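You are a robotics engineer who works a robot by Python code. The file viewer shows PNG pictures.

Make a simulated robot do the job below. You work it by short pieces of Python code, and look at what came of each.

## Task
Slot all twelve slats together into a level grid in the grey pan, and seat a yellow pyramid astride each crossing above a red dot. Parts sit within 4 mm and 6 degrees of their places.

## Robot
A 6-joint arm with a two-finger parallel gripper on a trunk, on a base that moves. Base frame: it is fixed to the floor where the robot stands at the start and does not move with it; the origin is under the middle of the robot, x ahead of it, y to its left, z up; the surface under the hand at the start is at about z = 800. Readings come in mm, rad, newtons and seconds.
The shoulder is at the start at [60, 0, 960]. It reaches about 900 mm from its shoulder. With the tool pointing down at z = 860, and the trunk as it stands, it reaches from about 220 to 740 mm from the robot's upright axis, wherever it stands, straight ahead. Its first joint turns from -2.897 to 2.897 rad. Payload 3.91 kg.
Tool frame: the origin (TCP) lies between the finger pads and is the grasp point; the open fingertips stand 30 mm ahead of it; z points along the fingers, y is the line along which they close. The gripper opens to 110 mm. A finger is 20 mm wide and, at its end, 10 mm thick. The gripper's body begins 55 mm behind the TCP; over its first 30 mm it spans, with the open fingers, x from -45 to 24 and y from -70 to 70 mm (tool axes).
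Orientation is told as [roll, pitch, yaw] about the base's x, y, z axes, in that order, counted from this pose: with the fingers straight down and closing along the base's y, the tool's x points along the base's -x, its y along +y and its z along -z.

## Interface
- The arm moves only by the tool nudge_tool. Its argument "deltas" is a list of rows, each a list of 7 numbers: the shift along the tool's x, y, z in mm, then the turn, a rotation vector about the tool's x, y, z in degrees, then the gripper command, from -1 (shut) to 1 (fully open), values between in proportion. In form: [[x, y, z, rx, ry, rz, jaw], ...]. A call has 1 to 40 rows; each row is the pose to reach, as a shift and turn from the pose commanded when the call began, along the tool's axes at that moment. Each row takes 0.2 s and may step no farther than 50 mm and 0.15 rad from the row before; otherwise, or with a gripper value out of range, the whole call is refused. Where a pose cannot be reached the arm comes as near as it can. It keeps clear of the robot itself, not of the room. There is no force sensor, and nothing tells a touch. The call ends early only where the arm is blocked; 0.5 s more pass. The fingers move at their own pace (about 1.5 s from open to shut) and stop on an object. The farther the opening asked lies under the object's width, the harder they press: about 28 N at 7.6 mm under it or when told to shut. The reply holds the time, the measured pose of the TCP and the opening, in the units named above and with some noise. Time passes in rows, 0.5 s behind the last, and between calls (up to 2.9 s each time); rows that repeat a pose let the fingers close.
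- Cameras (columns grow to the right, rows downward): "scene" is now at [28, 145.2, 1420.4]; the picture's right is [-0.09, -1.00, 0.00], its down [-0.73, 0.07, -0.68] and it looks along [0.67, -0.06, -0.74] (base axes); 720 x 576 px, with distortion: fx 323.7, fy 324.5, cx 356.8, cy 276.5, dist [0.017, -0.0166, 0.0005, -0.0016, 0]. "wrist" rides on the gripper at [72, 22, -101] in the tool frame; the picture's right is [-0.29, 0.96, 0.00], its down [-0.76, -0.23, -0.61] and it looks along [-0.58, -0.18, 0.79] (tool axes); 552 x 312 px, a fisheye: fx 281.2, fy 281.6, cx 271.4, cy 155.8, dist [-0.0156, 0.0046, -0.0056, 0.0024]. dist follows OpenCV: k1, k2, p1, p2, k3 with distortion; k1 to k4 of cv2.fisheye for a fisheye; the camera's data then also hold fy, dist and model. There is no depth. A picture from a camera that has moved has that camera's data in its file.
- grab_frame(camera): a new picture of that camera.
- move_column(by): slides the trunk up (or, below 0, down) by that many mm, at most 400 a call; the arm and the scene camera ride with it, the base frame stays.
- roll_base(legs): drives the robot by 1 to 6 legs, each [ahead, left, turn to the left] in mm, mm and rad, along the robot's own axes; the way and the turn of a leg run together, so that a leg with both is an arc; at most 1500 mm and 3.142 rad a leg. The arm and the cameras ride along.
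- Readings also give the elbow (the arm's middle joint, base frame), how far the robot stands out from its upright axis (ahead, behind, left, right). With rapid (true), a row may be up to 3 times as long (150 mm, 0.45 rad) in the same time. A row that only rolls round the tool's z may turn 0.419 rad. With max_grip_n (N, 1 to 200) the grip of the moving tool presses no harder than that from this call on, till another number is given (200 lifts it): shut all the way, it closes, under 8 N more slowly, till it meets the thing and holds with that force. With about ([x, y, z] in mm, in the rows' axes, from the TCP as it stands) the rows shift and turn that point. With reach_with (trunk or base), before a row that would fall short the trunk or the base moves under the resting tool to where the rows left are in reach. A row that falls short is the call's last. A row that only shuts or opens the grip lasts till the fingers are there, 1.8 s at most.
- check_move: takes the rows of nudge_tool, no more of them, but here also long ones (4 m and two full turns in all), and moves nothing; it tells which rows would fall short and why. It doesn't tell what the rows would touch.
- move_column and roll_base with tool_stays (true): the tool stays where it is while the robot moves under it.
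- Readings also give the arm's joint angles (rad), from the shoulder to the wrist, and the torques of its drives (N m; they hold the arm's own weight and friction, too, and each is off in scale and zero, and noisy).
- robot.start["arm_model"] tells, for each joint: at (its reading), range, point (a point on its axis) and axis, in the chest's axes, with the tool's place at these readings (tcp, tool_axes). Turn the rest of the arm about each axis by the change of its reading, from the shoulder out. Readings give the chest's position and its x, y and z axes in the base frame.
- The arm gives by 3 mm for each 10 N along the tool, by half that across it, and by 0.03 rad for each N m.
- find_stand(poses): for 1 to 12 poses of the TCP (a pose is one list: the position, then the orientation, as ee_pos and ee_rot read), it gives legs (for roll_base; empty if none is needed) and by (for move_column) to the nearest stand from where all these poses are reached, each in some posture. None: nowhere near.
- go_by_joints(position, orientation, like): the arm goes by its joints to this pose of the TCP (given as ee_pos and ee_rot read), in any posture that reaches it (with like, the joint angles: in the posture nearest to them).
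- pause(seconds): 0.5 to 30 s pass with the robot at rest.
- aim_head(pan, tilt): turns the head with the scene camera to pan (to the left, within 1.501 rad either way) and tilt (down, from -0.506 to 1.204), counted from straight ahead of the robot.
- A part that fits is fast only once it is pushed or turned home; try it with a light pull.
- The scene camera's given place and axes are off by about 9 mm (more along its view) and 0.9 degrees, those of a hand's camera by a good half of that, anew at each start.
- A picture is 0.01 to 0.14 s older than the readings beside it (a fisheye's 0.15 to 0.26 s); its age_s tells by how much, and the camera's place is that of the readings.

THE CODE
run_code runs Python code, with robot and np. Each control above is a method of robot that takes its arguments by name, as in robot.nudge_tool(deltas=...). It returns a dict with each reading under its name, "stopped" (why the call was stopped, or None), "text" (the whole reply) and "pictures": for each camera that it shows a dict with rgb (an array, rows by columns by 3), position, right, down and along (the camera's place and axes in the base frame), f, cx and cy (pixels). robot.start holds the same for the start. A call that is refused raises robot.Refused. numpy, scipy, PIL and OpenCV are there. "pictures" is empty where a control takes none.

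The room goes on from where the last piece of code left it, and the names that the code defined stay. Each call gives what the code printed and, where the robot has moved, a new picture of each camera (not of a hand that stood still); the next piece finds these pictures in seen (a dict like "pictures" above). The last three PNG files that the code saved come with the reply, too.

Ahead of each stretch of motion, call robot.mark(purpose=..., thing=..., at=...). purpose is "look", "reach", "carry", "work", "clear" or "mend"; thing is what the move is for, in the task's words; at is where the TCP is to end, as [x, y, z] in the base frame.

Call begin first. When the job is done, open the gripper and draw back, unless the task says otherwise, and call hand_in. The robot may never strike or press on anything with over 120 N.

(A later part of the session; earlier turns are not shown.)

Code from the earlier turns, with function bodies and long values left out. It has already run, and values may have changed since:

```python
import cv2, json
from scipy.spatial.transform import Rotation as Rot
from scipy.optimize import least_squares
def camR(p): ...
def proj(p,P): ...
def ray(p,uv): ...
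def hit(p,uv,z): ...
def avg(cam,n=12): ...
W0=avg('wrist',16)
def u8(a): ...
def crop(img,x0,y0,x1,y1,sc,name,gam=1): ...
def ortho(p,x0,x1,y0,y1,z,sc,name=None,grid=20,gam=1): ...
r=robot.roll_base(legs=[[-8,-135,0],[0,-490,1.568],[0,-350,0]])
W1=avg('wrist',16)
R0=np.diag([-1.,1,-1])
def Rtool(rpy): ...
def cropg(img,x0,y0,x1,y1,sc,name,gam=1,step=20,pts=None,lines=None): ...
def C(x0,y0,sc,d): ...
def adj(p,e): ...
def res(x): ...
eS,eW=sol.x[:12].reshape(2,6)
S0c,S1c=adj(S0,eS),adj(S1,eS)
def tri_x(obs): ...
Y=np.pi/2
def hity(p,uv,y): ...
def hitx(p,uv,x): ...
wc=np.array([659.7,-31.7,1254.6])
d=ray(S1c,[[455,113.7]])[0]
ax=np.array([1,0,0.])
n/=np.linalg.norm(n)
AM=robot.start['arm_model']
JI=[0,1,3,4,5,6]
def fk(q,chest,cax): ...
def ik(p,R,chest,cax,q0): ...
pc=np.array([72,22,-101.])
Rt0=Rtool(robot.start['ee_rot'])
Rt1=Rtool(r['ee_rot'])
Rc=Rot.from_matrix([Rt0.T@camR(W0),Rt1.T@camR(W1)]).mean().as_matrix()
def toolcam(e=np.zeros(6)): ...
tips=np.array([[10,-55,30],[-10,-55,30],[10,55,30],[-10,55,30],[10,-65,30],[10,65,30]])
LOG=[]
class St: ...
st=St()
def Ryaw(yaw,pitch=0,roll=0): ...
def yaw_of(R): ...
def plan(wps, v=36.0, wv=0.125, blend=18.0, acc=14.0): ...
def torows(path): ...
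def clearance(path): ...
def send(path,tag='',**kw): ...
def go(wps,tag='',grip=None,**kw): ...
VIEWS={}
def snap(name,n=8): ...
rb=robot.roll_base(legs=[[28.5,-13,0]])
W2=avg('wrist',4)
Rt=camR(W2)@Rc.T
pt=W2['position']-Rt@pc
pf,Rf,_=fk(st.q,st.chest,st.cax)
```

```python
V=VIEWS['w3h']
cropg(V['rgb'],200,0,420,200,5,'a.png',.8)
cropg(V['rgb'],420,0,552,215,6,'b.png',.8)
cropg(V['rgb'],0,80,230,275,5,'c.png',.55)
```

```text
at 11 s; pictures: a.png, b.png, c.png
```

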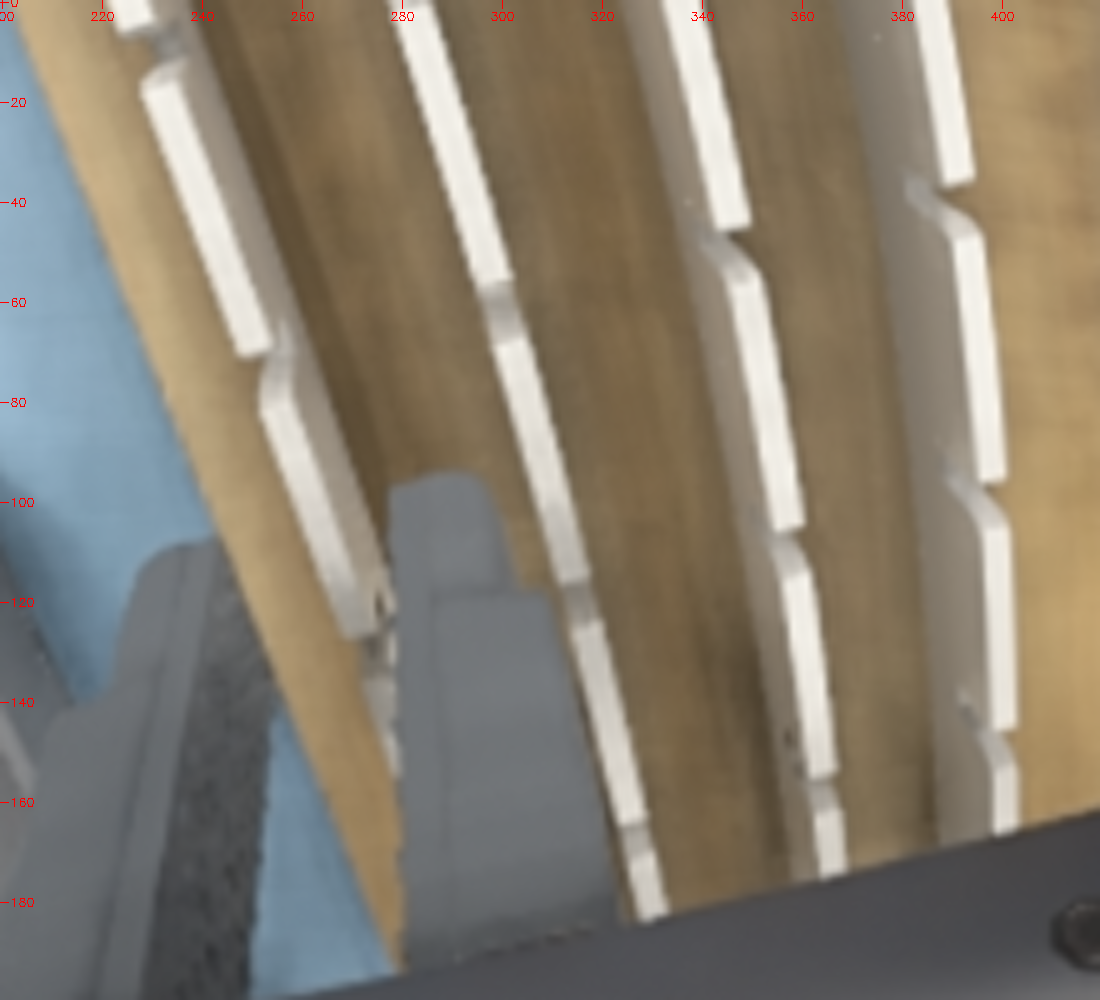

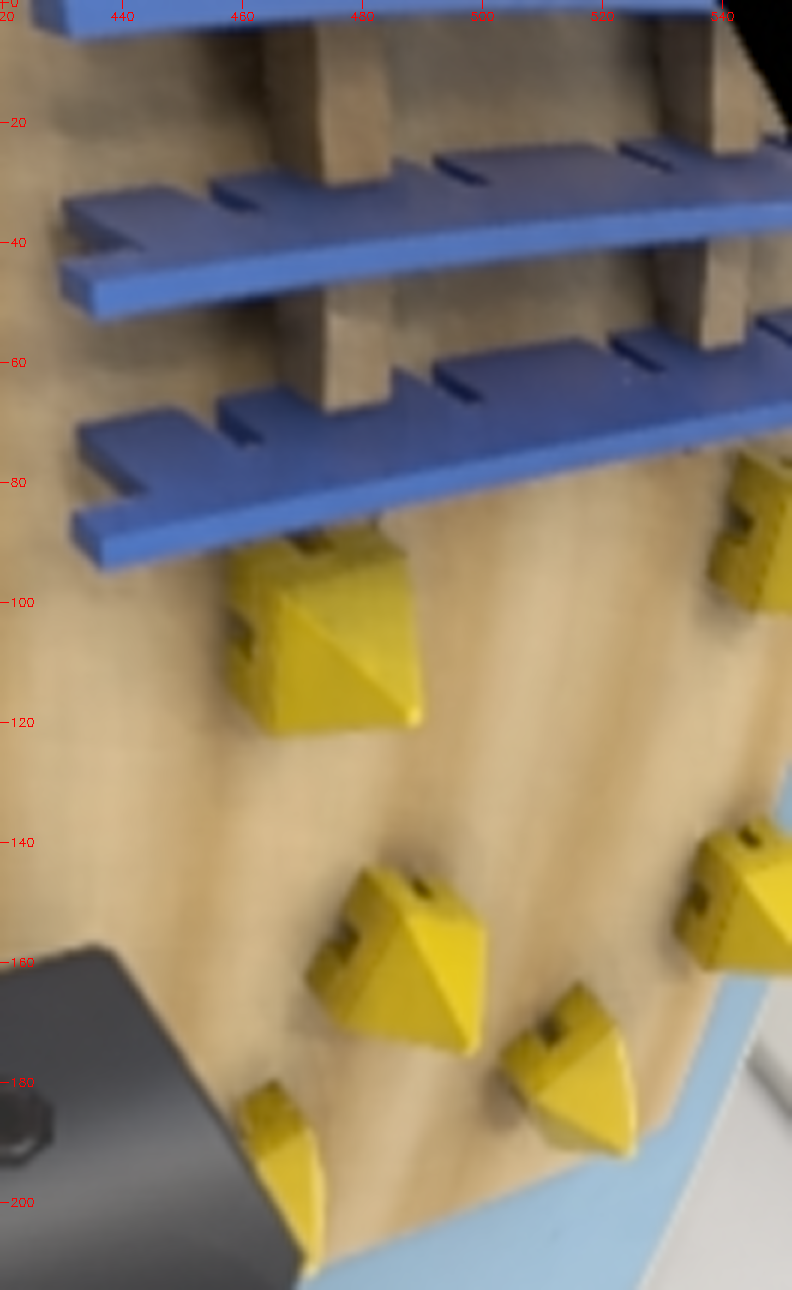

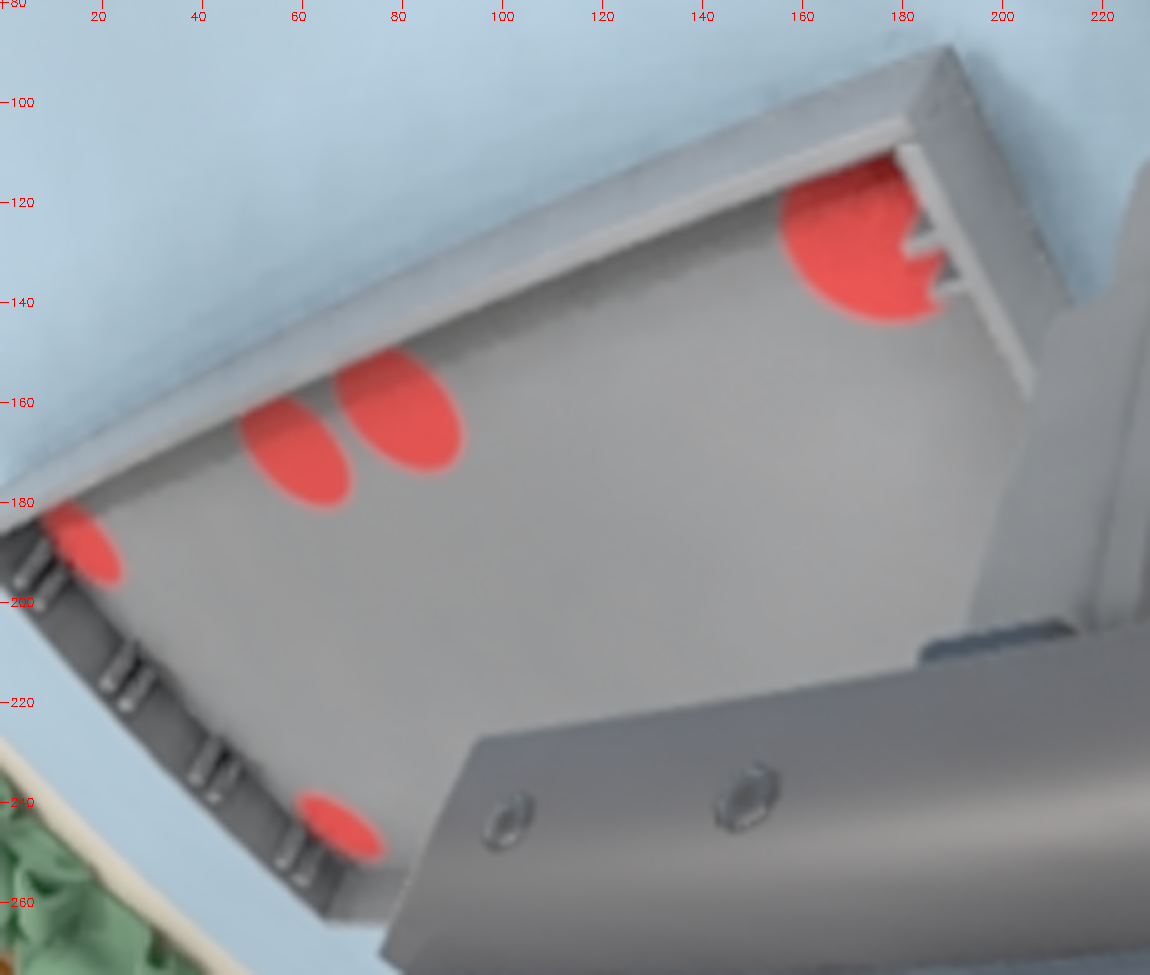

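```python
from scipy.ndimage import map_coordinates, gaussian_filter1d
BODY=np.array([[0,312],[60,312],[74,268],[92,225],[183,212],[250,198],[437,154],[444,157],[474,214],[484,224],[516,290],[520,312]])
def gmask(w,e):
    m=np.zeros((312,552),np.uint8); cv2.fillPoly(m,[BODY.astype(np.int32)],1); tc=toolcam(e)
    for s_ in (-1,1):
        for (za,zb,ta,tb) in ((31,8,10,11.5),(10,-55,16,22)):
            P=[[x,s_*(w/2+t),z] for x in(-10.5,10.5) for z,tt in ((za,ta),(zb,tb)) for t in (0,tt)]
            P=np.array(P); P=np.concatenate([P,(P[:,None]+P[None]).reshape(-1,3)/2])
            cv2.fillConvexPoly(m,cv2.convexHull(np.int32(np.round(proj(tc,P)))),1)
    yy,xx=np.mgrid[:312,:552]; m[np.hypot(xx-271.4,yy-155.8)>297]=1
    m=cv2.dilate(m,np.ones((7,7),np.uint8)); m[:3]=1; m[-3:]=1; m[:,:3]=1; m[:,-3:]=1
    return m
def wcam(V,e,dv=np.zeros(6)):
    Rt=Rot.from_rotvec(dv[3:]).as_matrix()@V['Rt']; pt=V['pt']+dv[:3]; tc=toolcam(e)
    q=dict(tc); q['position']=pt+Rt@tc['position']; q['right'],q['down'],q['along']=(Rt@camR(tc)).T; q['rgb']=V['rgb']; q['Rt']=Rt; q['pt']=pt
    return q
def frame(c,yaw,roll=0,pitch=0):
    R=Rot.from_euler('z',yaw).as_matrix()@Rot.from_euler('xy',[roll,pitch]).as_matrix(); return np.array(c,float),R
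def tf(F,P): return np.asarray(P,float)@F[1].T+F[0]
def occl(cpos,X,boxes):
    o=np.zeros(len(X),bool)
    for F,lo,hi in boxes:
        a=(X-F[0])@F[1]; c=(cpos-F[0])@F[1]; d=c-a; d=np.where(np.abs(d)<1e-9,1e-9,d)
        t1=(np.array(lo)-a)/d; t2=(np.array(hi)-a)/d
        tn=np.minimum(t1,t2).max(1); tx=np.maximum(t1,t2).min(1)
        o|=(tx>np.maximum(tn,0)+1e-4)&(tn<1)&(tx*np.linalg.norm(d,axis=1)>2.0)
    return o
CH=dict(lum=[.33,.34,.33],blue=[-.7,0,1.2],red=[1,-.5,-.5],table=[-.7,.0,1.0],yel=[.5,.5,-1.3],wood=[1,0,-1],dark=[-.33,-.34,-.33],B=[0,0,1])
class E:  # edge samples: X points, T tangents, I direction to the inside (where the channel is higher)
    def __init__(s): s.X=[];s.T=[];s.I=[];s.ch=[];s.nm=[]
    def seg(s,F,A,B,inn,ch,nm,n=6,m=0.12):
        A=np.array(A,float);B=np.array(B,float); t=np.linspace(m,1-m,n)[:,None] if n>1 else np.array([[.5]])
        s.X.append(tf(F,A+(B-A)*t)); s.T.append(np.tile(F[1]@(B-A)/np.linalg.norm(B-A),(n,1))); s.I.append(np.tile(F[1]@np.array(inn,float),(n,1))); s.ch+=[ch]*n; s.nm+=[nm]*n
    def circ(s,F,c,r_,ch,nm,n=24):
        a=np.arange(n)*2*np.pi/n; u=np.stack([np.cos(a),np.sin(a),0*a],1)
        s.X.append(tf(F,np.array(c)+r_*u)); s.T.append(np.stack([-u[:,1],u[:,0],0*a],1)@F[1].T); s.I.append(-u@F[1].T); s.ch+=[ch]*n; s.nm+=[nm]*n
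    def done(s):
        s.X=np.concatenate(s.X);s.T=np.concatenate(s.T);s.I=np.concatenate(s.I); s.nm=np.array(s.nm); return s
def measure(cam,e,vis,mask,rng=3.,thr=4.):
    uv=proj(cam,e.X); t=proj(cam,e.X+.5*e.T)-uv; t/=np.linalg.norm(t,axis=1)[:,None]+1e-12
    n=np.stack([-t[:,1],t[:,0]],1); n*=np.sign(((proj(cam,e.X+.3*e.I)-uv)*n).sum(1)+1e-12)[:,None]
    H,Wd=cam['rgb'].shape[:2]
    ok=vis&(uv[:,0]>2)&(uv[:,0]<Wd-3)&(uv[:,1]>2)&(uv[:,1]<H-3)
    idx=np.where(ok)[0]
    if mask is not None: idx=idx[mask[np.round(uv[idx,1]).astype(int),np.round(uv[idx,0]).astype(int)]==0]
    if len(idx)==0: return idx,np.zeros((0,2)),np.zeros((0,2)),np.zeros(0)
    s_=np.arange(-rng-1.5,rng+1.51,.25)
    G=uv[idx,None,None]+s_[None,:,None,None]*n[idx,None,None]+np.array([-1,0,1.])[None,None,:,None]*t[idx,None,None]
    im=np.float32(cam['rgb']); Gs=G.reshape(len(idx),-1,2).astype(np.float32)
    val=cv2.remap(im,Gs[...,0].copy(),Gs[...,1].copy(),cv2.INTER_CUBIC,borderMode=cv2.BORDER_REPLICATE).reshape(len(idx),len(s_),3,3).mean(2)
    pr=(val*np.array([CH[e.ch[i]] if isinstance(e.ch[i],str) else e.ch[i] for i in idx])[:,None]).sum(2)
    g=gaussian_filter1d(pr,2.2,axis=1,order=1,mode='nearest')*4
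    sc=g*np.exp(-.5*(s_/(rng*1.2))**2); pk=(g[:,1:-1]>=g[:,:-2])&(g[:,1:-1]>g[:,2:])&(np.abs(s_[1:-1])<=rng)
    k=np.argmax(np.where(pk,sc[:,1:-1],-1e9),1)+1; ar=np.arange(len(idx)); a,b,c=g[ar,k-1],g[ar,k],g[ar,k+1]
    off=s_[k]+.25*.5*(a-c)/np.minimum(a-2*b+c,-1e-9); good=pk[ar,k-1]&(b>thr)
    return idx[good],(uv[idx]+off[:,None]*n[idx])[good],n[idx][good],b[good]
XS=np.arange(-140,141,40.); YS=np.array([-60,-20,20,60.])
def pan_edges(e,P,cpos,boxes):
    F=frame([P['px'],P['py'],0],P['pyaw']); L,Wd,t,zr,zb,zf=P['pL']/2,P['pW']/2,P['pt'],P['pzr'],P['zt'],P['pzf']; c=(cpos-F[0])@F[1]; k=P['pitch']/40
    for i in (0,3,4,7):
        for j in (0,3): e.circ(F,[XS[i]*k,YS[j]*k,zf],P['dr'],'red','dot')
    for ax in (0,1):
        for s_ in (-1,1):
            a,b=(L,Wd) if ax==0 else (Wd,L)
            def Pt(u,v,z): return [s_*u,v,z] if ax==0 else [v,s_*u,z]
            out=np.array(Pt(1,0,0)); n=12 if ax==0 else 28
            if s_*c[ax]>a+8:
                e.seg(F,Pt(a,-b,zb),Pt(a,b,zb),out,'table','panbot',n,.03)
            elif s_*c[ax]<a-2:
                e.seg(F,Pt(a,-b,zr),Pt(a,b,zr),out,'table','panout',n,.03)
            e.seg(F,Pt(a-t,-b+t,zr),Pt(a-t,b-t,zr),out,'lum','panin',n,.04)
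            p1=np.array(Pt(a-t,-b,zb)); p2=np.array(Pt(a,b,zr)); boxes.append((F,np.minimum(p1,p2),np.maximum(p1,p2)))
    return F
def white_edges(e,P,F,cpos,boxes,nm,dens=3):
    h=P['wt']/2; k=P['pitch']/40; xs=XS*k; g=P['wg']/2; L=P['wL']/2
    a=np.r_[-L,xs+g]; b=np.r_[xs-g,L]; c=(cpos-F[0])@F[1]
    for u,v in zip(a,b):
        for s_ in(-1,1): e.seg(F,[u,s_*h,0],[v,s_*h,0],[0,-s_,0],'lum',nm,dens if v-u>20 else 1,.2)
        e.seg(F,[u,-h,0],[u,h,0],[1,0,0],'lum',nm+('e' if c[0]>u else 'x'),1); e.seg(F,[v,-h,0],[v,h,0],[-1,0,0],'lum',nm+('e' if c[0]<v else 'x'),1)
    boxes.append((F,[-L,-h,-P['H']],[L,h,0]))
def blue_edges(e,P,F,cpos,boxes,nm,n=14):
    h=P['bt']/2; L=P['bL']/2
    for s_ in(-1,1):
        e.seg(F,[-L,s_*h,0],[L,s_*h,0],[0,-s_,0],'blue',nm,n,.03); e.seg(F,[s_*L,-h,0],[s_*L,h,0],[-s_,0,0],'blue',nm+'e',2,.35)
    boxes.append((F,[-L,-h,-6],[L,h,0])); boxes.append((F,[-77,-h,-P['H']],[77,h,0]))
def board_edges(e,P):
    F=frame([P['Bx'],P['By'],0],P['Byaw']); a,b=P['BL']/2,P['BW']/2; z=P['zB']
    for s_ in(-1,1):
        e.seg(F,[s_*a,-b,z],[s_*a,b,z],[-s_,0,0],'wood','board',24,.02); e.seg(F,[-a,s_*b,z],[a,s_*b,z],[0,-s_,0],'wood','board',18,.02)
PAR=dict(px=869,py=176.5,pyaw=0,pL=327,pW=167,pt=3.5,pzr=824,zt=800,pzf=803,dr=16,pitch=40,wt=5,wg=8,wL=317,H=30,bt=5,bL=182,wz=831,bz=831,Bx=509,By=106,Byaw=0,BL=328,BW=427,zB=801.)
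for i in range(4): PAR.update({f'w{i}x':570+28*i,f'w{i}y':106,f'w{i}a':Y})
for i in range(8): PAR.update({f'b{i}x':450,f'b{i}y':-82.6+29.7*i,f'b{i}a':0})
for i in range(6): PAR[f'e{i}']=eW[i]
def eof(P): return np.array([P[f'e{i}'] for i in range(6)])
def scene0(P,V,cam):
    e=E(); boxes=[]; cp=cam['position']; pan_edges(e,P,cp,boxes); board_edges(e,P)
    for i in V.get('whites',range(4)): white_edges(e,P,frame([P[f'w{i}x'],P[f'w{i}y'],P['wz']],P[f'w{i}a']),cp,boxes,f'w{i}')
    for i in V.get('blues',range(8)): blue_edges(e,P,frame([P[f'b{i}x'],P[f'b{i}y'],P['bz']],P[f'b{i}a']),cp,boxes,f'b{i}')
    return e.done(),boxes
for nm,W in (('v0',W0),('v1',W1)):
    W['Rt']=camR(W)@Rc.T; W['pt']=W['position']-W['Rt']@pc; W['w']=110; VIEWS[nm]=W
V=VIEWS['w3h']; cam=wcam(V,eof(PAR)); e,bx=scene0(PAR,V,cam); vis=~occl(cam['position'],e.X,bx); mk=gmask(V['w'],eof(PAR))
im=V['rgb']*(1-.5*mk[...,None]); cropg(im,0,0,552,312,3,'a.png',.8,pts=proj(cam,e.X[vis]))
```

```text
at 11 s; pictures: a.png
```

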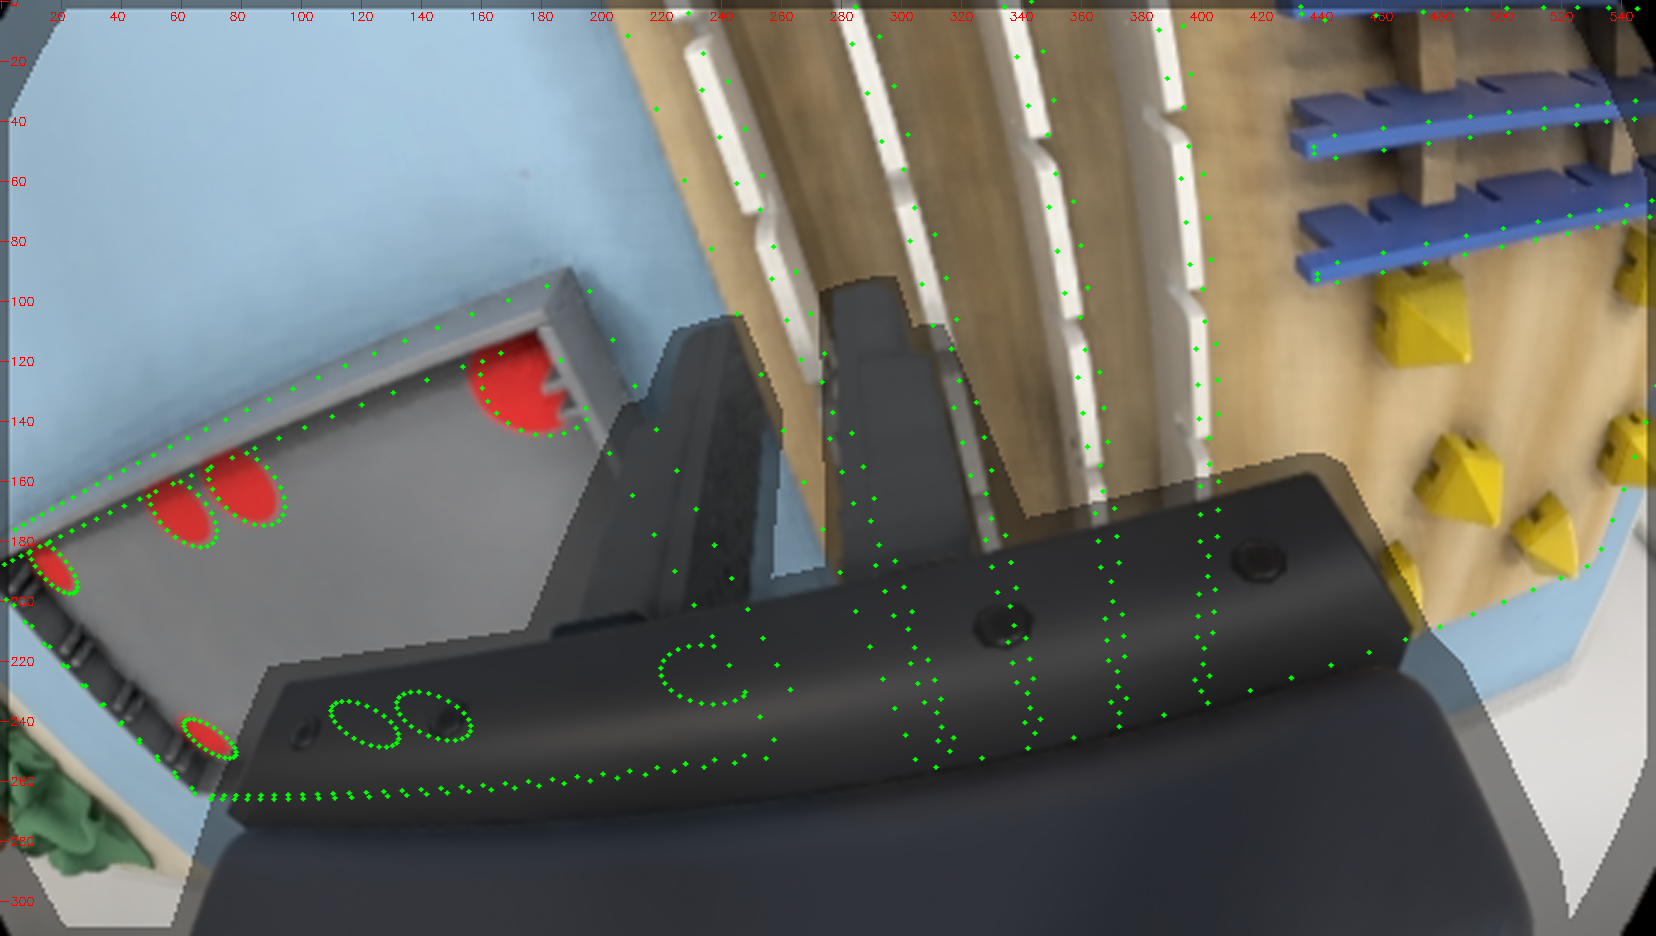

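```python
import time
PAR.update(fa=9.3,fz=30.,wt=4.,bt=4.)
TIPS=[((1,-1,110),(171.3,128.3)),((-1,-1,110),(185.3,152.8)),((1,1,110),(361.8,77.2)),((-1,1,110),(365.8,107.8)),((1,1,17),(277.3,97.3)),((1,-1,17),(243.5,107))]
SIG={k:(.02 if k.endswith('a') or k.endswith('yaw') else 5.) for k in PAR}
SIG.update(e0=3,e1=3,e2=4,e3=.005,e4=.005,e5=.005,fa=1,fz=.7,pitch=.5,H=1)
PRI=dict(PAR); PRI.update({f'e{i}':0 for i in range(6)})
DV={}
def joint(names,free,scene,rngs=(4,3,2,1.5),dvs=(.7,.7,.7,.0012,.0012,.0012),tips=True,verbose=True,sp=.6):
    for n in names: DV.setdefault(n,np.zeros(6))
    nf=len(free); dvs=np.array(dvs)
    for rng in rngs:
        Ms=[]
        for n in names:
            V=VIEWS[n]; cam=wcam(V,eof(PAR),DV[n]); e,bx=scene(PAR,V,cam)
            idx,uv,nn,stg=measure(cam,e,~occl(cam['position'],e.X,bx)&~np.char.endswith(e.nm,'x'),gmask(V['w'],eof(PAR)),rng); Ms.append((cam,idx,uv,nn,e.nm[idx]))
        def rv(P,i,dv,X=None):
            V=VIEWS[names[i]]; cam0,idx,uv,nn,_=Ms[i]; cam=wcam(V,eof(P),dv)
            if X is None:
                c0=dict(cam); c0['position']=cam0['position']; X=scene(P,V,c0)[0].X[idx]
            return ((proj(cam,X)-uv)*nn).sum(1)/sp,X
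        def rp(P):
            o=[[(P[k]-PRI[k])/SIG[k] for k in free]]
            if tips: o.append(((proj(toolcam(eof(P)),[[a*P['fa'],b*w/2,P['fz']] for (a,b,w),_ in TIPS])-np.array([u for _,u in TIPS]))/.3).ravel())
            return np.concatenate(o)
        base=[rv(PAR,i,DV[n]) for i,n in enumerate(names)]; r0=np.concatenate([b[0] for b in base]); p0=rp(PAR); m=len(r0)
        J=np.zeros((m+len(p0)+6*len(names),nf+6*len(names))); off=np.r_[0,np.cumsum([len(b[0]) for b in base])]
        for j,k in enumerate(free):
            P=dict(PAR); h=SIG[k]*1e-3; P[k]+=h; ise=k in('e0','e1','e2','e3','e4','e5','fa','fz')
            for i,n in enumerate(names): J[off[i]:off[i+1],j]=(rv(P,i,DV[n],base[i][1] if ise else None)[0]-base[i][0])/h
            J[m:m+len(p0),j]=(rp(P)-p0)/h
        for i,n in enumerate(names):
            for j in range(6):
                d=DV[n].copy(); h=dvs[j]*1e-2; d[j]+=h; J[off[i]:off[i+1],nf+6*i+j]=(rv(PAR,i,d,base[i][1])[0]-base[i][0])/h; J[m+len(p0)+6*i+j,nf+6*i+j]=1/dvs[j]
        R_=np.r_[r0,p0,np.concatenate([DV[n]/dvs for n in names])]; dx=np.zeros(J.shape[1])
        for it in range(8):
            rr=R_+J@dx; w=np.ones(len(rr)); w[:m]=1/(1+(rr[:m]*sp/(rng*.25))**2)
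            Hh=J.T@(J*w[:,None]); dx=-np.linalg.solve(Hh,J.T@(w*R_))
        for j,k in enumerate(free): PAR[k]+=dx[j]
        for i,n in enumerate(names): DV[n]=DV[n]+dx[nf+6*i:nf+6*i+6]
    rr=(R_+J@dx); sd=np.sqrt(np.diag(np.linalg.inv(Hh)))
    if verbose:
        print(', '.join(f"{k} {PAR[k]:.{4 if SIG[k]<.1 else 2}f}±{sd[j]:.{4 if SIG[k]<.1 else 2}f}" for j,k in enumerate(free)))
        for i,n in enumerate(names): print(n,len(Ms[i][1]),'med|r|',np.median(np.abs(rr[off[i]:off[i+1]]*sp)).round(2),'dv',(DV[n]*[1,1,1,1e3,1e3,1e3]).round(2))
        if tips: print('tips',(rr[m+nf:m+len(p0)]*.3).round(1))
    return Ms,rr[:m]*sp,off
def show(n,scene,box=(0,0,552,312),sc=3,name='a.png',gam=.8):
    V=VIEWS[n]; cam=wcam(V,eof(PAR),DV.get(n,np.zeros(6))); e,bx=scene(PAR,V,cam); vis=~occl(cam['position'],e.X,bx); uv=proj(cam,e.X[vis]); mk=gmask(V['w'],eof(PAR))
    ok=(uv[:,0]>0)&(uv[:,0]<551)&(uv[:,1]>0)&(uv[:,1]<311); uv=uv[ok]; uv=uv[mk[uv[:,1].astype(int),uv[:,0].astype(int)]==0]
    cropg(V['rgb'],*box,sc,name,gam,pts=uv)
t0=time.time()
free=[k for k in PAR if k not in('H',)]
Ms,rr,off=joint(['v0','v1','v2','w3h'],free,scene0,rngs=(5,4,3,2,1.5))
print(time.time()-t0)
show('w3h',scene0); show('v2',scene0,name='b.png'); show('v0',scene0,name='c.png')
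```

```text
px 871.58±0.83, py 177.83±0.78, pyaw 0.0034±0.0016, pL 329.79±1.09, pW 170.19±0.82, pt 3.87±0.35, pzr 826.06±1.04, zt 801.79±1.30, pzf 805.26±1.03, dr 15.70±0.10, pitch 39.90±0.10, wt 4.39±0.08, wg 5.84±0.52, wL 317.64±1.29, bt 4.76±0.08, bL 183.10±0.54, wz 833.17±0.96, bz 833.11±0.98, Bx 510.15±0.47, By 107.09±0.59, Byaw 0.0038±0.0019, BL 329.12±0.80, BW 428.85±1.24, zB 802.76±1.10, w0x 570.77±0.41, w0y 106.66±0.54, w0a 1.5746±0.0019, w1x 598.71±0.40, w1y 106.72±0.55, w1a 1.5741±0.0018, w2x 626.79±0.41, w2y 106.60±0.59, w2a 1.5740±0.0019, w3x 654.60±0.44, w3y 106.86±0.58, w3a 1.5736±0.0020, b0x 451.67±0.70, b0y -82.74±0.50, b0a 0.0025±0.0034, b1x 450.75±0.65, b1y -52.92±0.47, b1a 0.0035±0.0031, b2x 450.99±0.56, b2y -22.92±0.43, b2a 0.0045±0.0026, b3x 450.82±0.52, b3y 6.98±0.43, b3a 0.0036±0.0023, b4x 450.59±0.64, b4y 36.74±0.44, b4a 0.0045±0.0024, b5x 450.37±0.62, b5y 66.63±0.47, b5a 0.0035±0.0024, b6x 450.27±0.63, b6y 96.66±0.50, b6a 0.0048±0.0029, b7x 450.15±0.65, b7y 126.58±0.55, b7a 0.0057±0.0030, e0 3.19±0.21, e1 1.95±0.45, e2 -1.69±0.57, e3 0.0045±0.0013, e4 -0.0000±0.0013, e5 -0.0044±0.0012, fa 9.34±0.08, fz 30.35±0.66
v0 309 med|r| 0.1 dv [ 0.19  0.07 -0.12 -0.43  0.03  0.3 ]
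v1 425 med|r| 0.11 dv [ 0.76 -2.    1.03 -0.66  0.89 -0.73]
v2 486 med|r| 0.1 dv [-0.41  1.21 -1.52 -0.48  0.29 -0.64]
w3h 303 med|r| 0.14 dv [-0.78  0.54  0.37  0.64 -0.24  0.69]
tips [-0.1  0.2 -0.4  0.4 -0.2 -0.1  0.2 -0.1 -1.4  0.5  1.8 -0.8]
35.679892778396606
at 11 s; pictures: a.png, b.png, c.png
```

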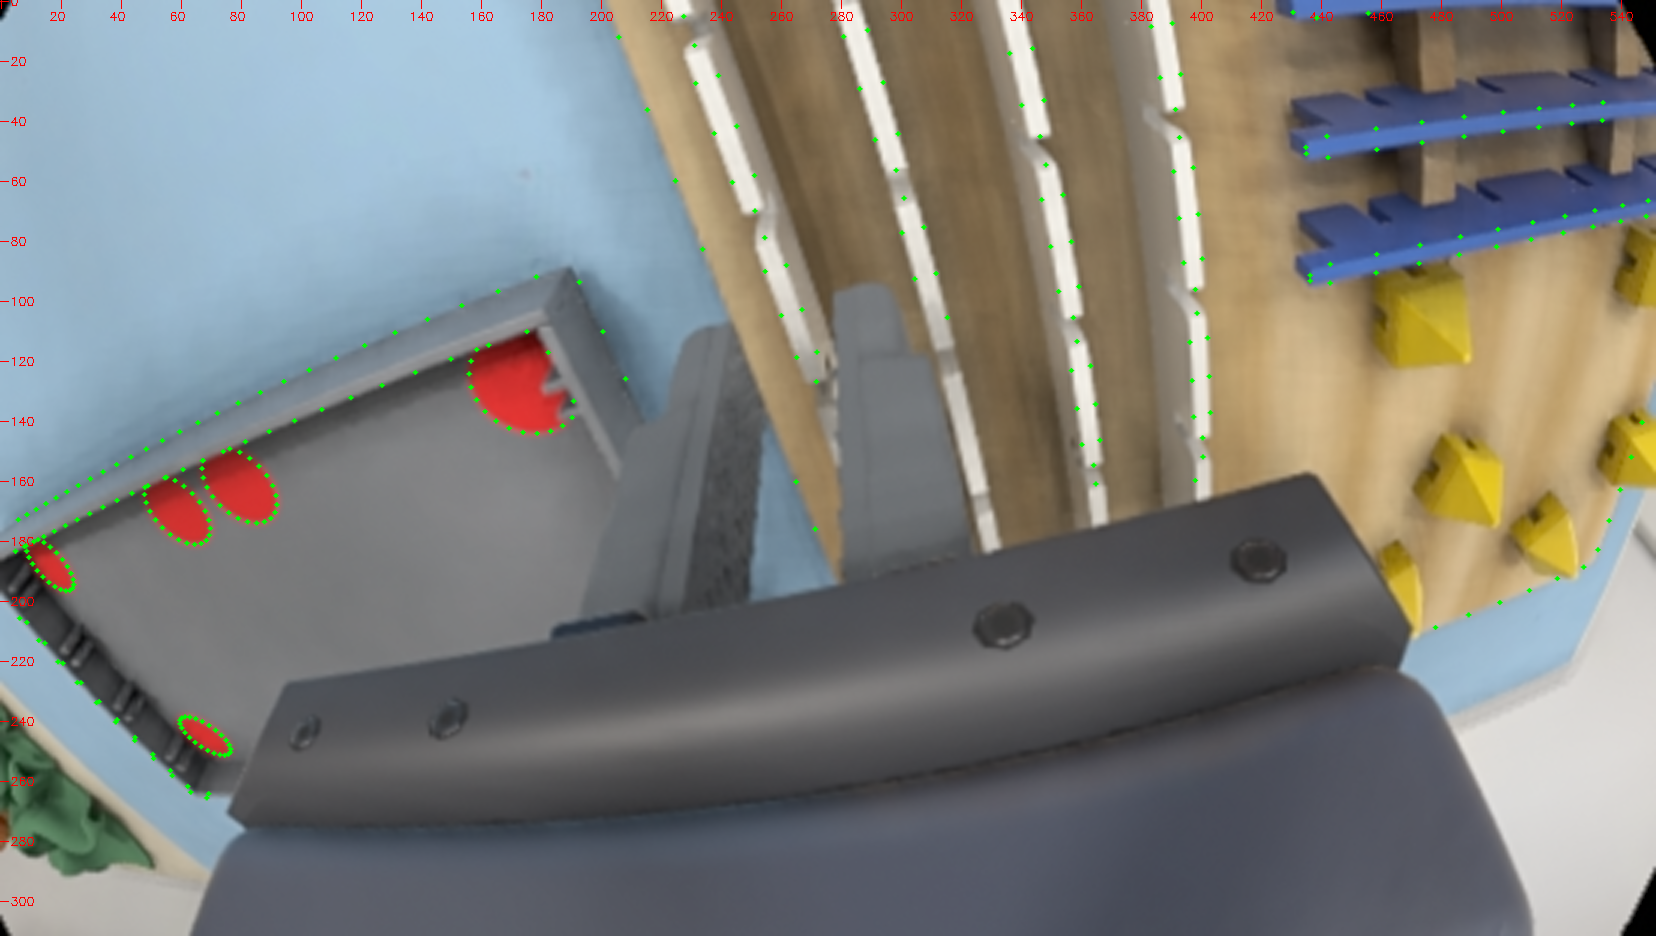

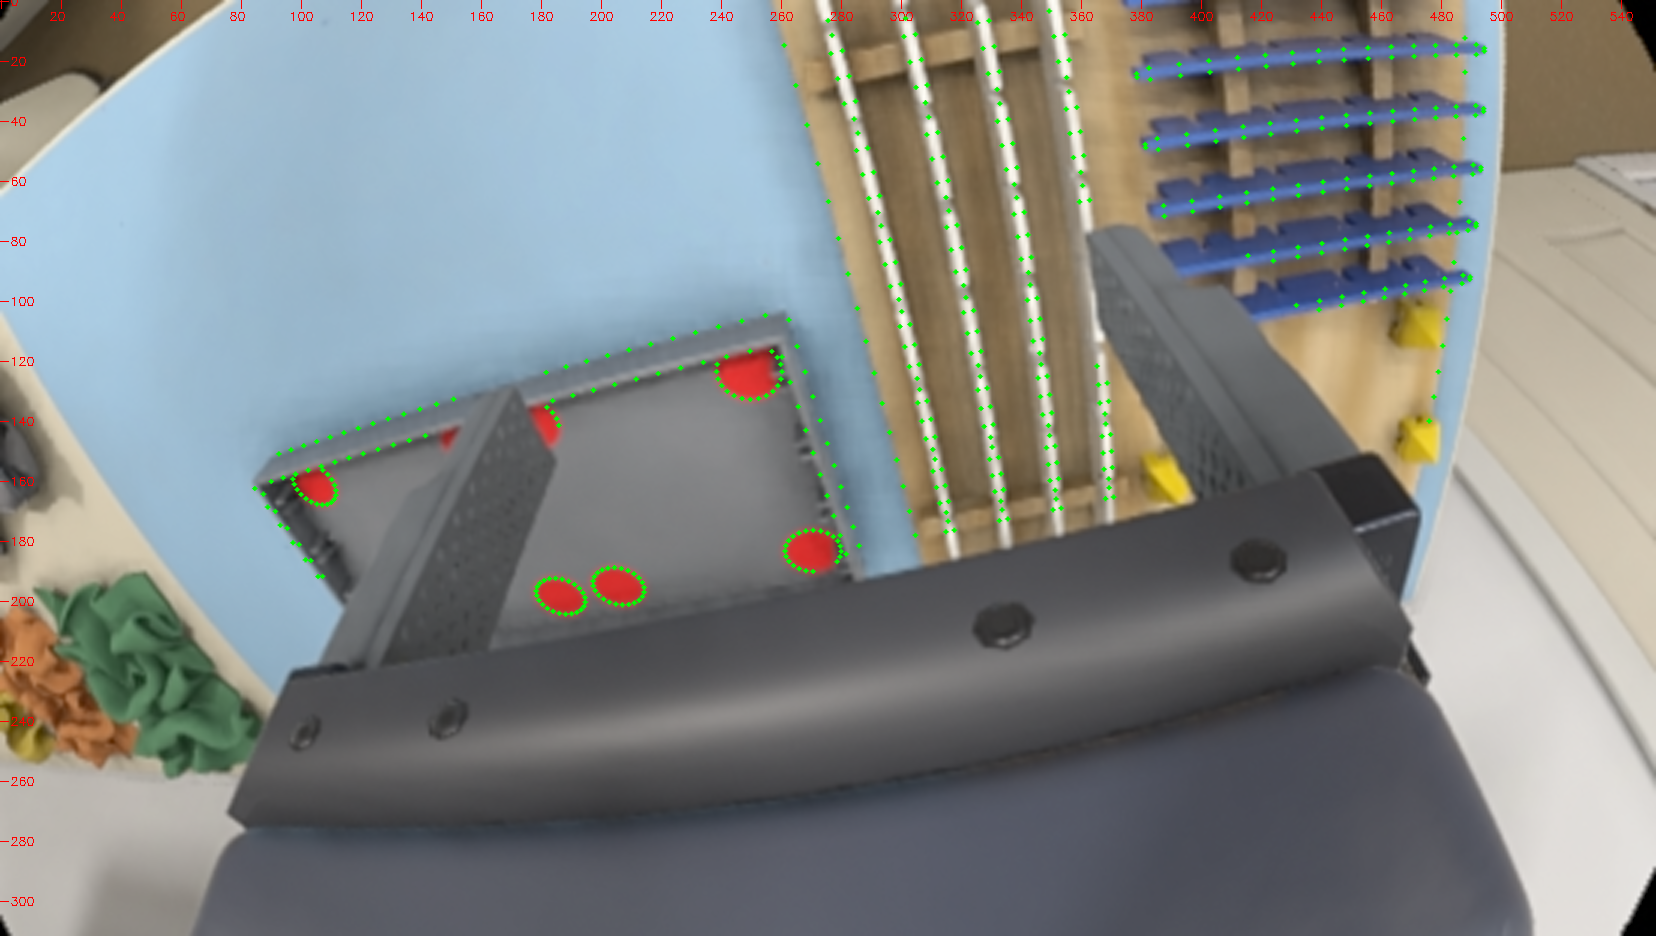

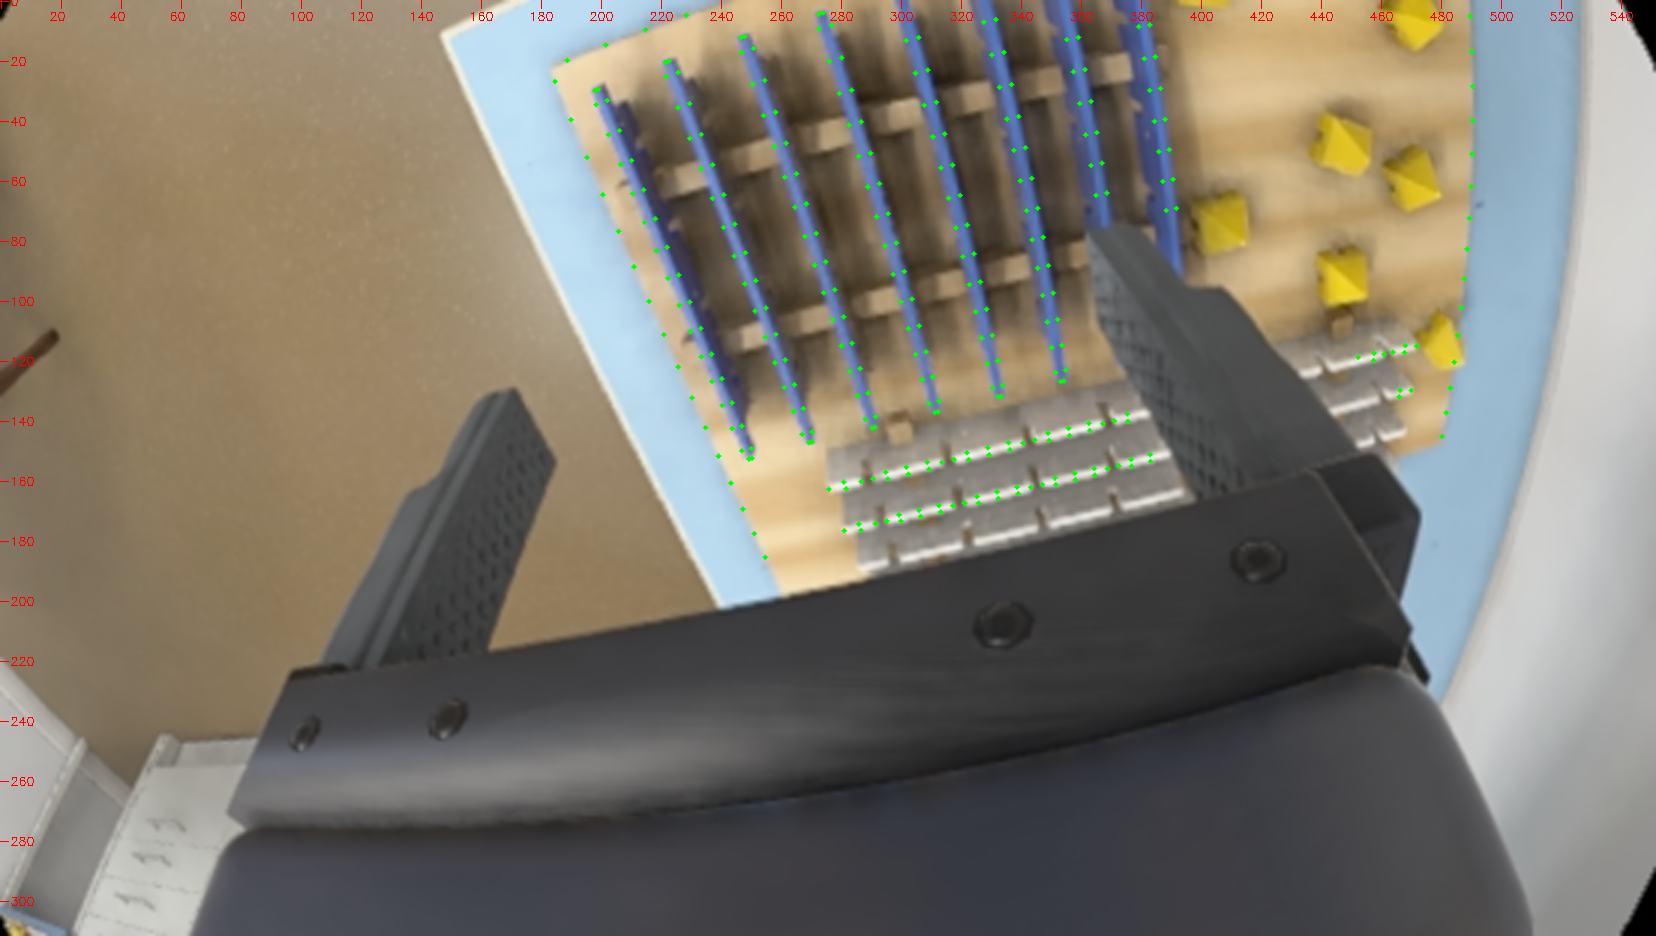

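```python
st.w=17.
go([([655.7,106.8,850],Ryaw(1.576),17,16)],'grip w3',grip=0)
V=snap('w3g'); V['whites']=[0,1,2]
def jerr():
    q,_,_=ik(st.p,st.R,st.chest,st.cax,st.q); return ((np.array(st.q)-q)[JI]*1e3).round(0), q[JI].round(3)
print(jerr())
cropg(V['rgb'],180,0,400,215,5,'a.png',.7)
```

```text
grip w3 5 rows t 12.4 cmd [655.7 106.8 850. ] 1.576 ee-cmd [-0.8 -0.5 -0.4] rot [1. 2. 1.] w 3.5 tq [0.21, -15.63, 0.1, -4.42, 0.08, -0.02, -0.03] cl 61 {"joints allow a turn about the tool's z of": [2.967, -2.967]}
w3g camTCP-cmd [-0.4   1.58  0.32] rot [1.4 3.5 1. ] fk-cmd [-1.3 -2.   0.4]
(array([-2., -5.,  7.,  2., -3., -0.]), array([0.   , 0.628, 1.553, 0.   , 0.961, 0.033]))
at 12 s; pictures: scene, wrist, a.png
```

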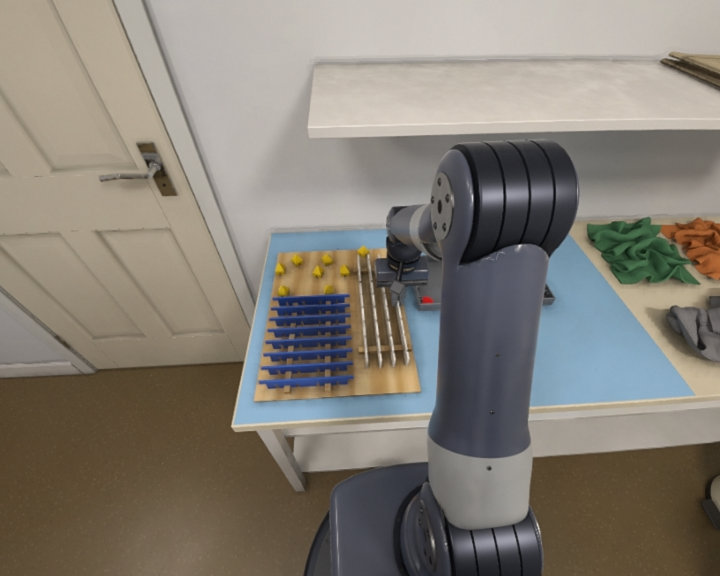

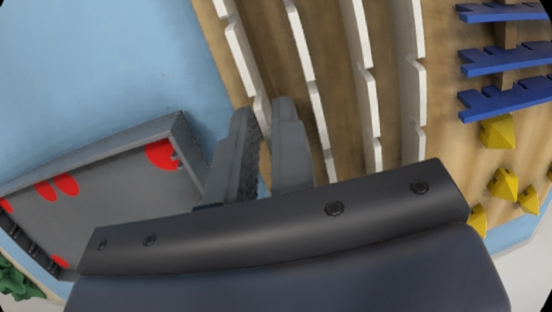

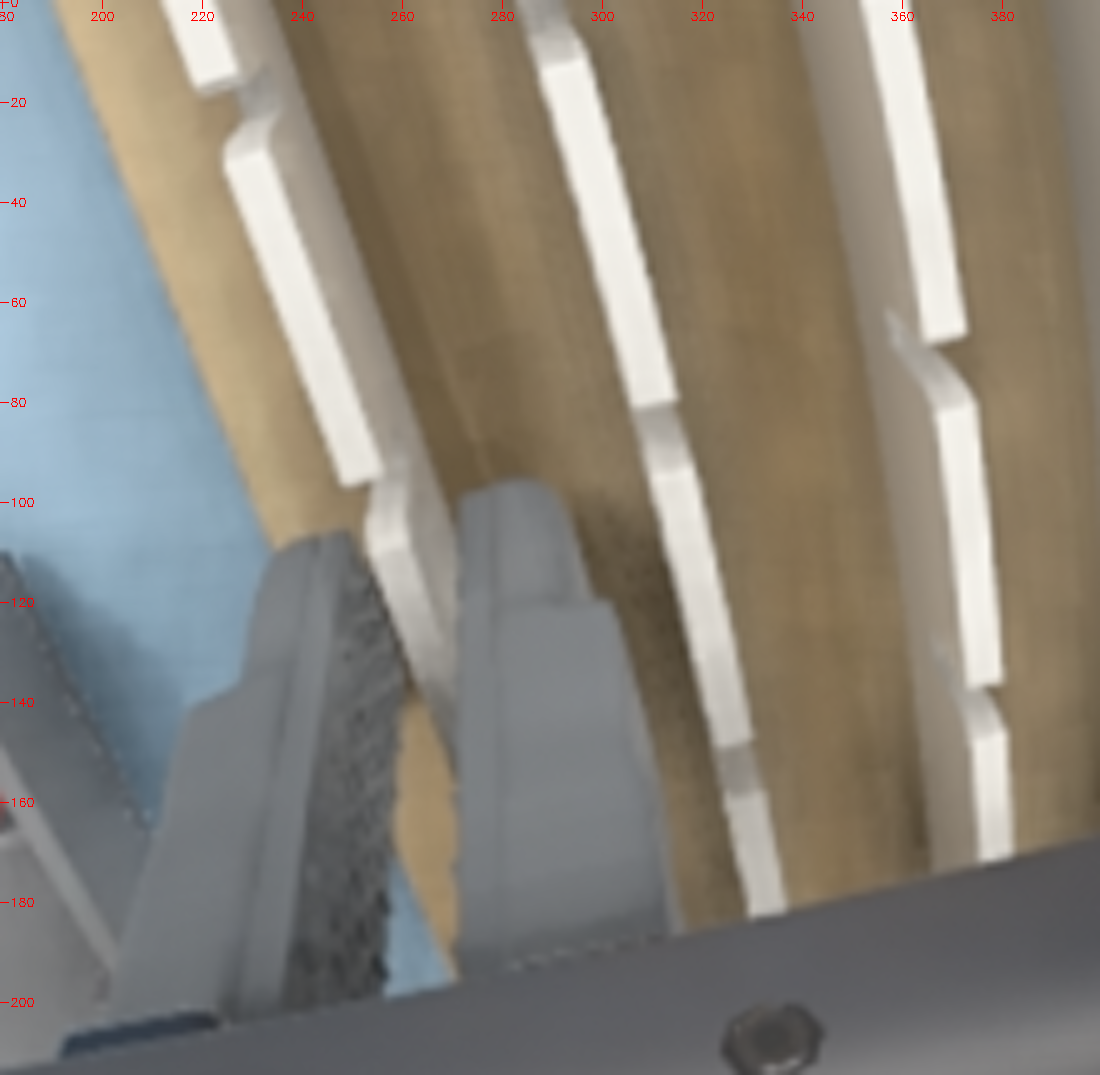

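```python
g=robot.grab_frame(camera='wrist')['pictures']['wrist']; print(g['age_s'],g['position'],V['position'],V['age_s'],seen['wrist']['age_s'],seen['wrist']['position'])
cropg(g['rgb'],180,0,400,215,4,'a.png',.7)
```

```text
0.253 [634.1  36.1 951.3] [634.1  36.1 951.3] 0.253 0.253 [634.1  36.1 951.3]
at 12 s; pictures: a.png
```

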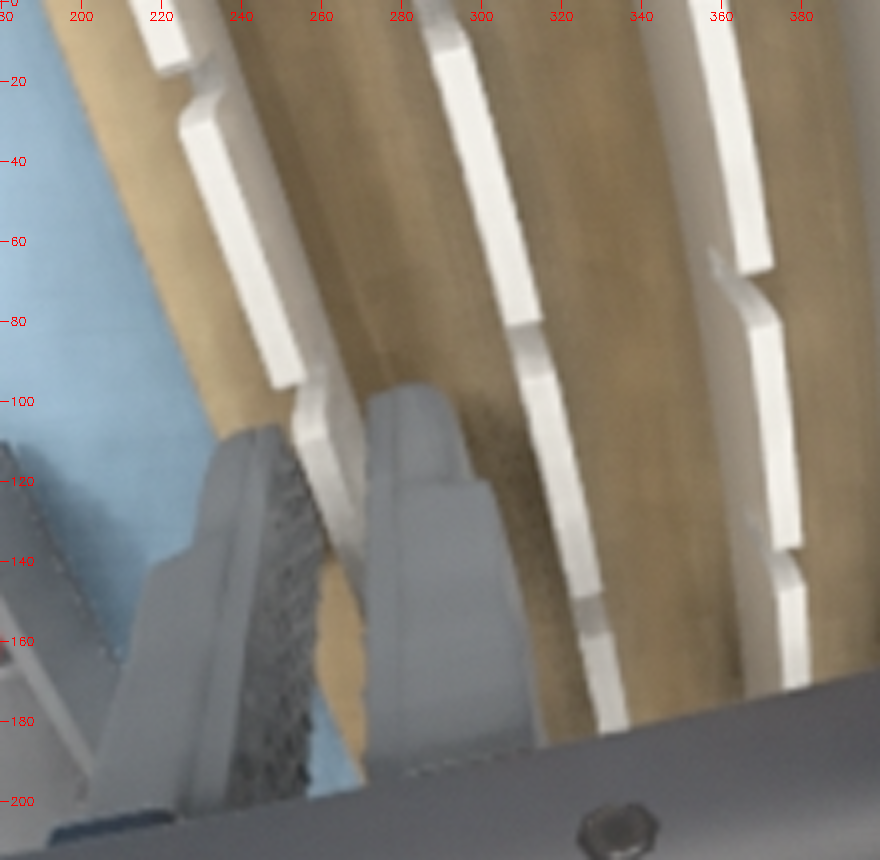

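```python
def go(wps,tag='',grip=None,settle=0,**kw):
    path=plan(wps,**kw)
    path+= [path[-1]]*settle
    if grip is not None: path.append((path[-1][0],path[-1][1],grip))
    return send(path,tag)
PI=np.pi
robot.mark(purpose="carry",thing="white slat 1",at=[871.6,237.7,852])
go([([655.7,106.8,872],Ryaw(1.576),0,14),([655.7,106.8,897],Ryaw(1.576),0),([778,198,890],Ryaw(PI),0)],'carry w3',settle=1,blend=12,wv=.14)
V=snap('w3c'); V['whites']=[0,1,2]; print(jerr())
cropg(V['rgb'],130,0,450,215,4,'a.png',.6)
```

```text
carry w3 17 rows t 16.0 cmd [778. 198. 890.] 3.1416 ee-cmd [-0.6 -0.2  0.5] rot [-3.   2.  -4.6] w 3.4 tq [0.36, -19.36, 0.16, -5.87, -0.01, -0.07, -0.01] cl 22 {"joints allow a turn about the tool's z of": [4.712, -1.222]}
w3c camTCP-cmd [-0.44 -0.12 -0.04] rot [-1.7  4.1 -3.5] fk-cmd [-0.4 -2.2  0.6]
(array([ 1., -6.,  8.,  2., -1.,  0.]), array([ 0.231,  0.805,  1.102,  0.   ,  1.235, -1.763]))
at 16 s; pictures: scene, wrist, a.png
```

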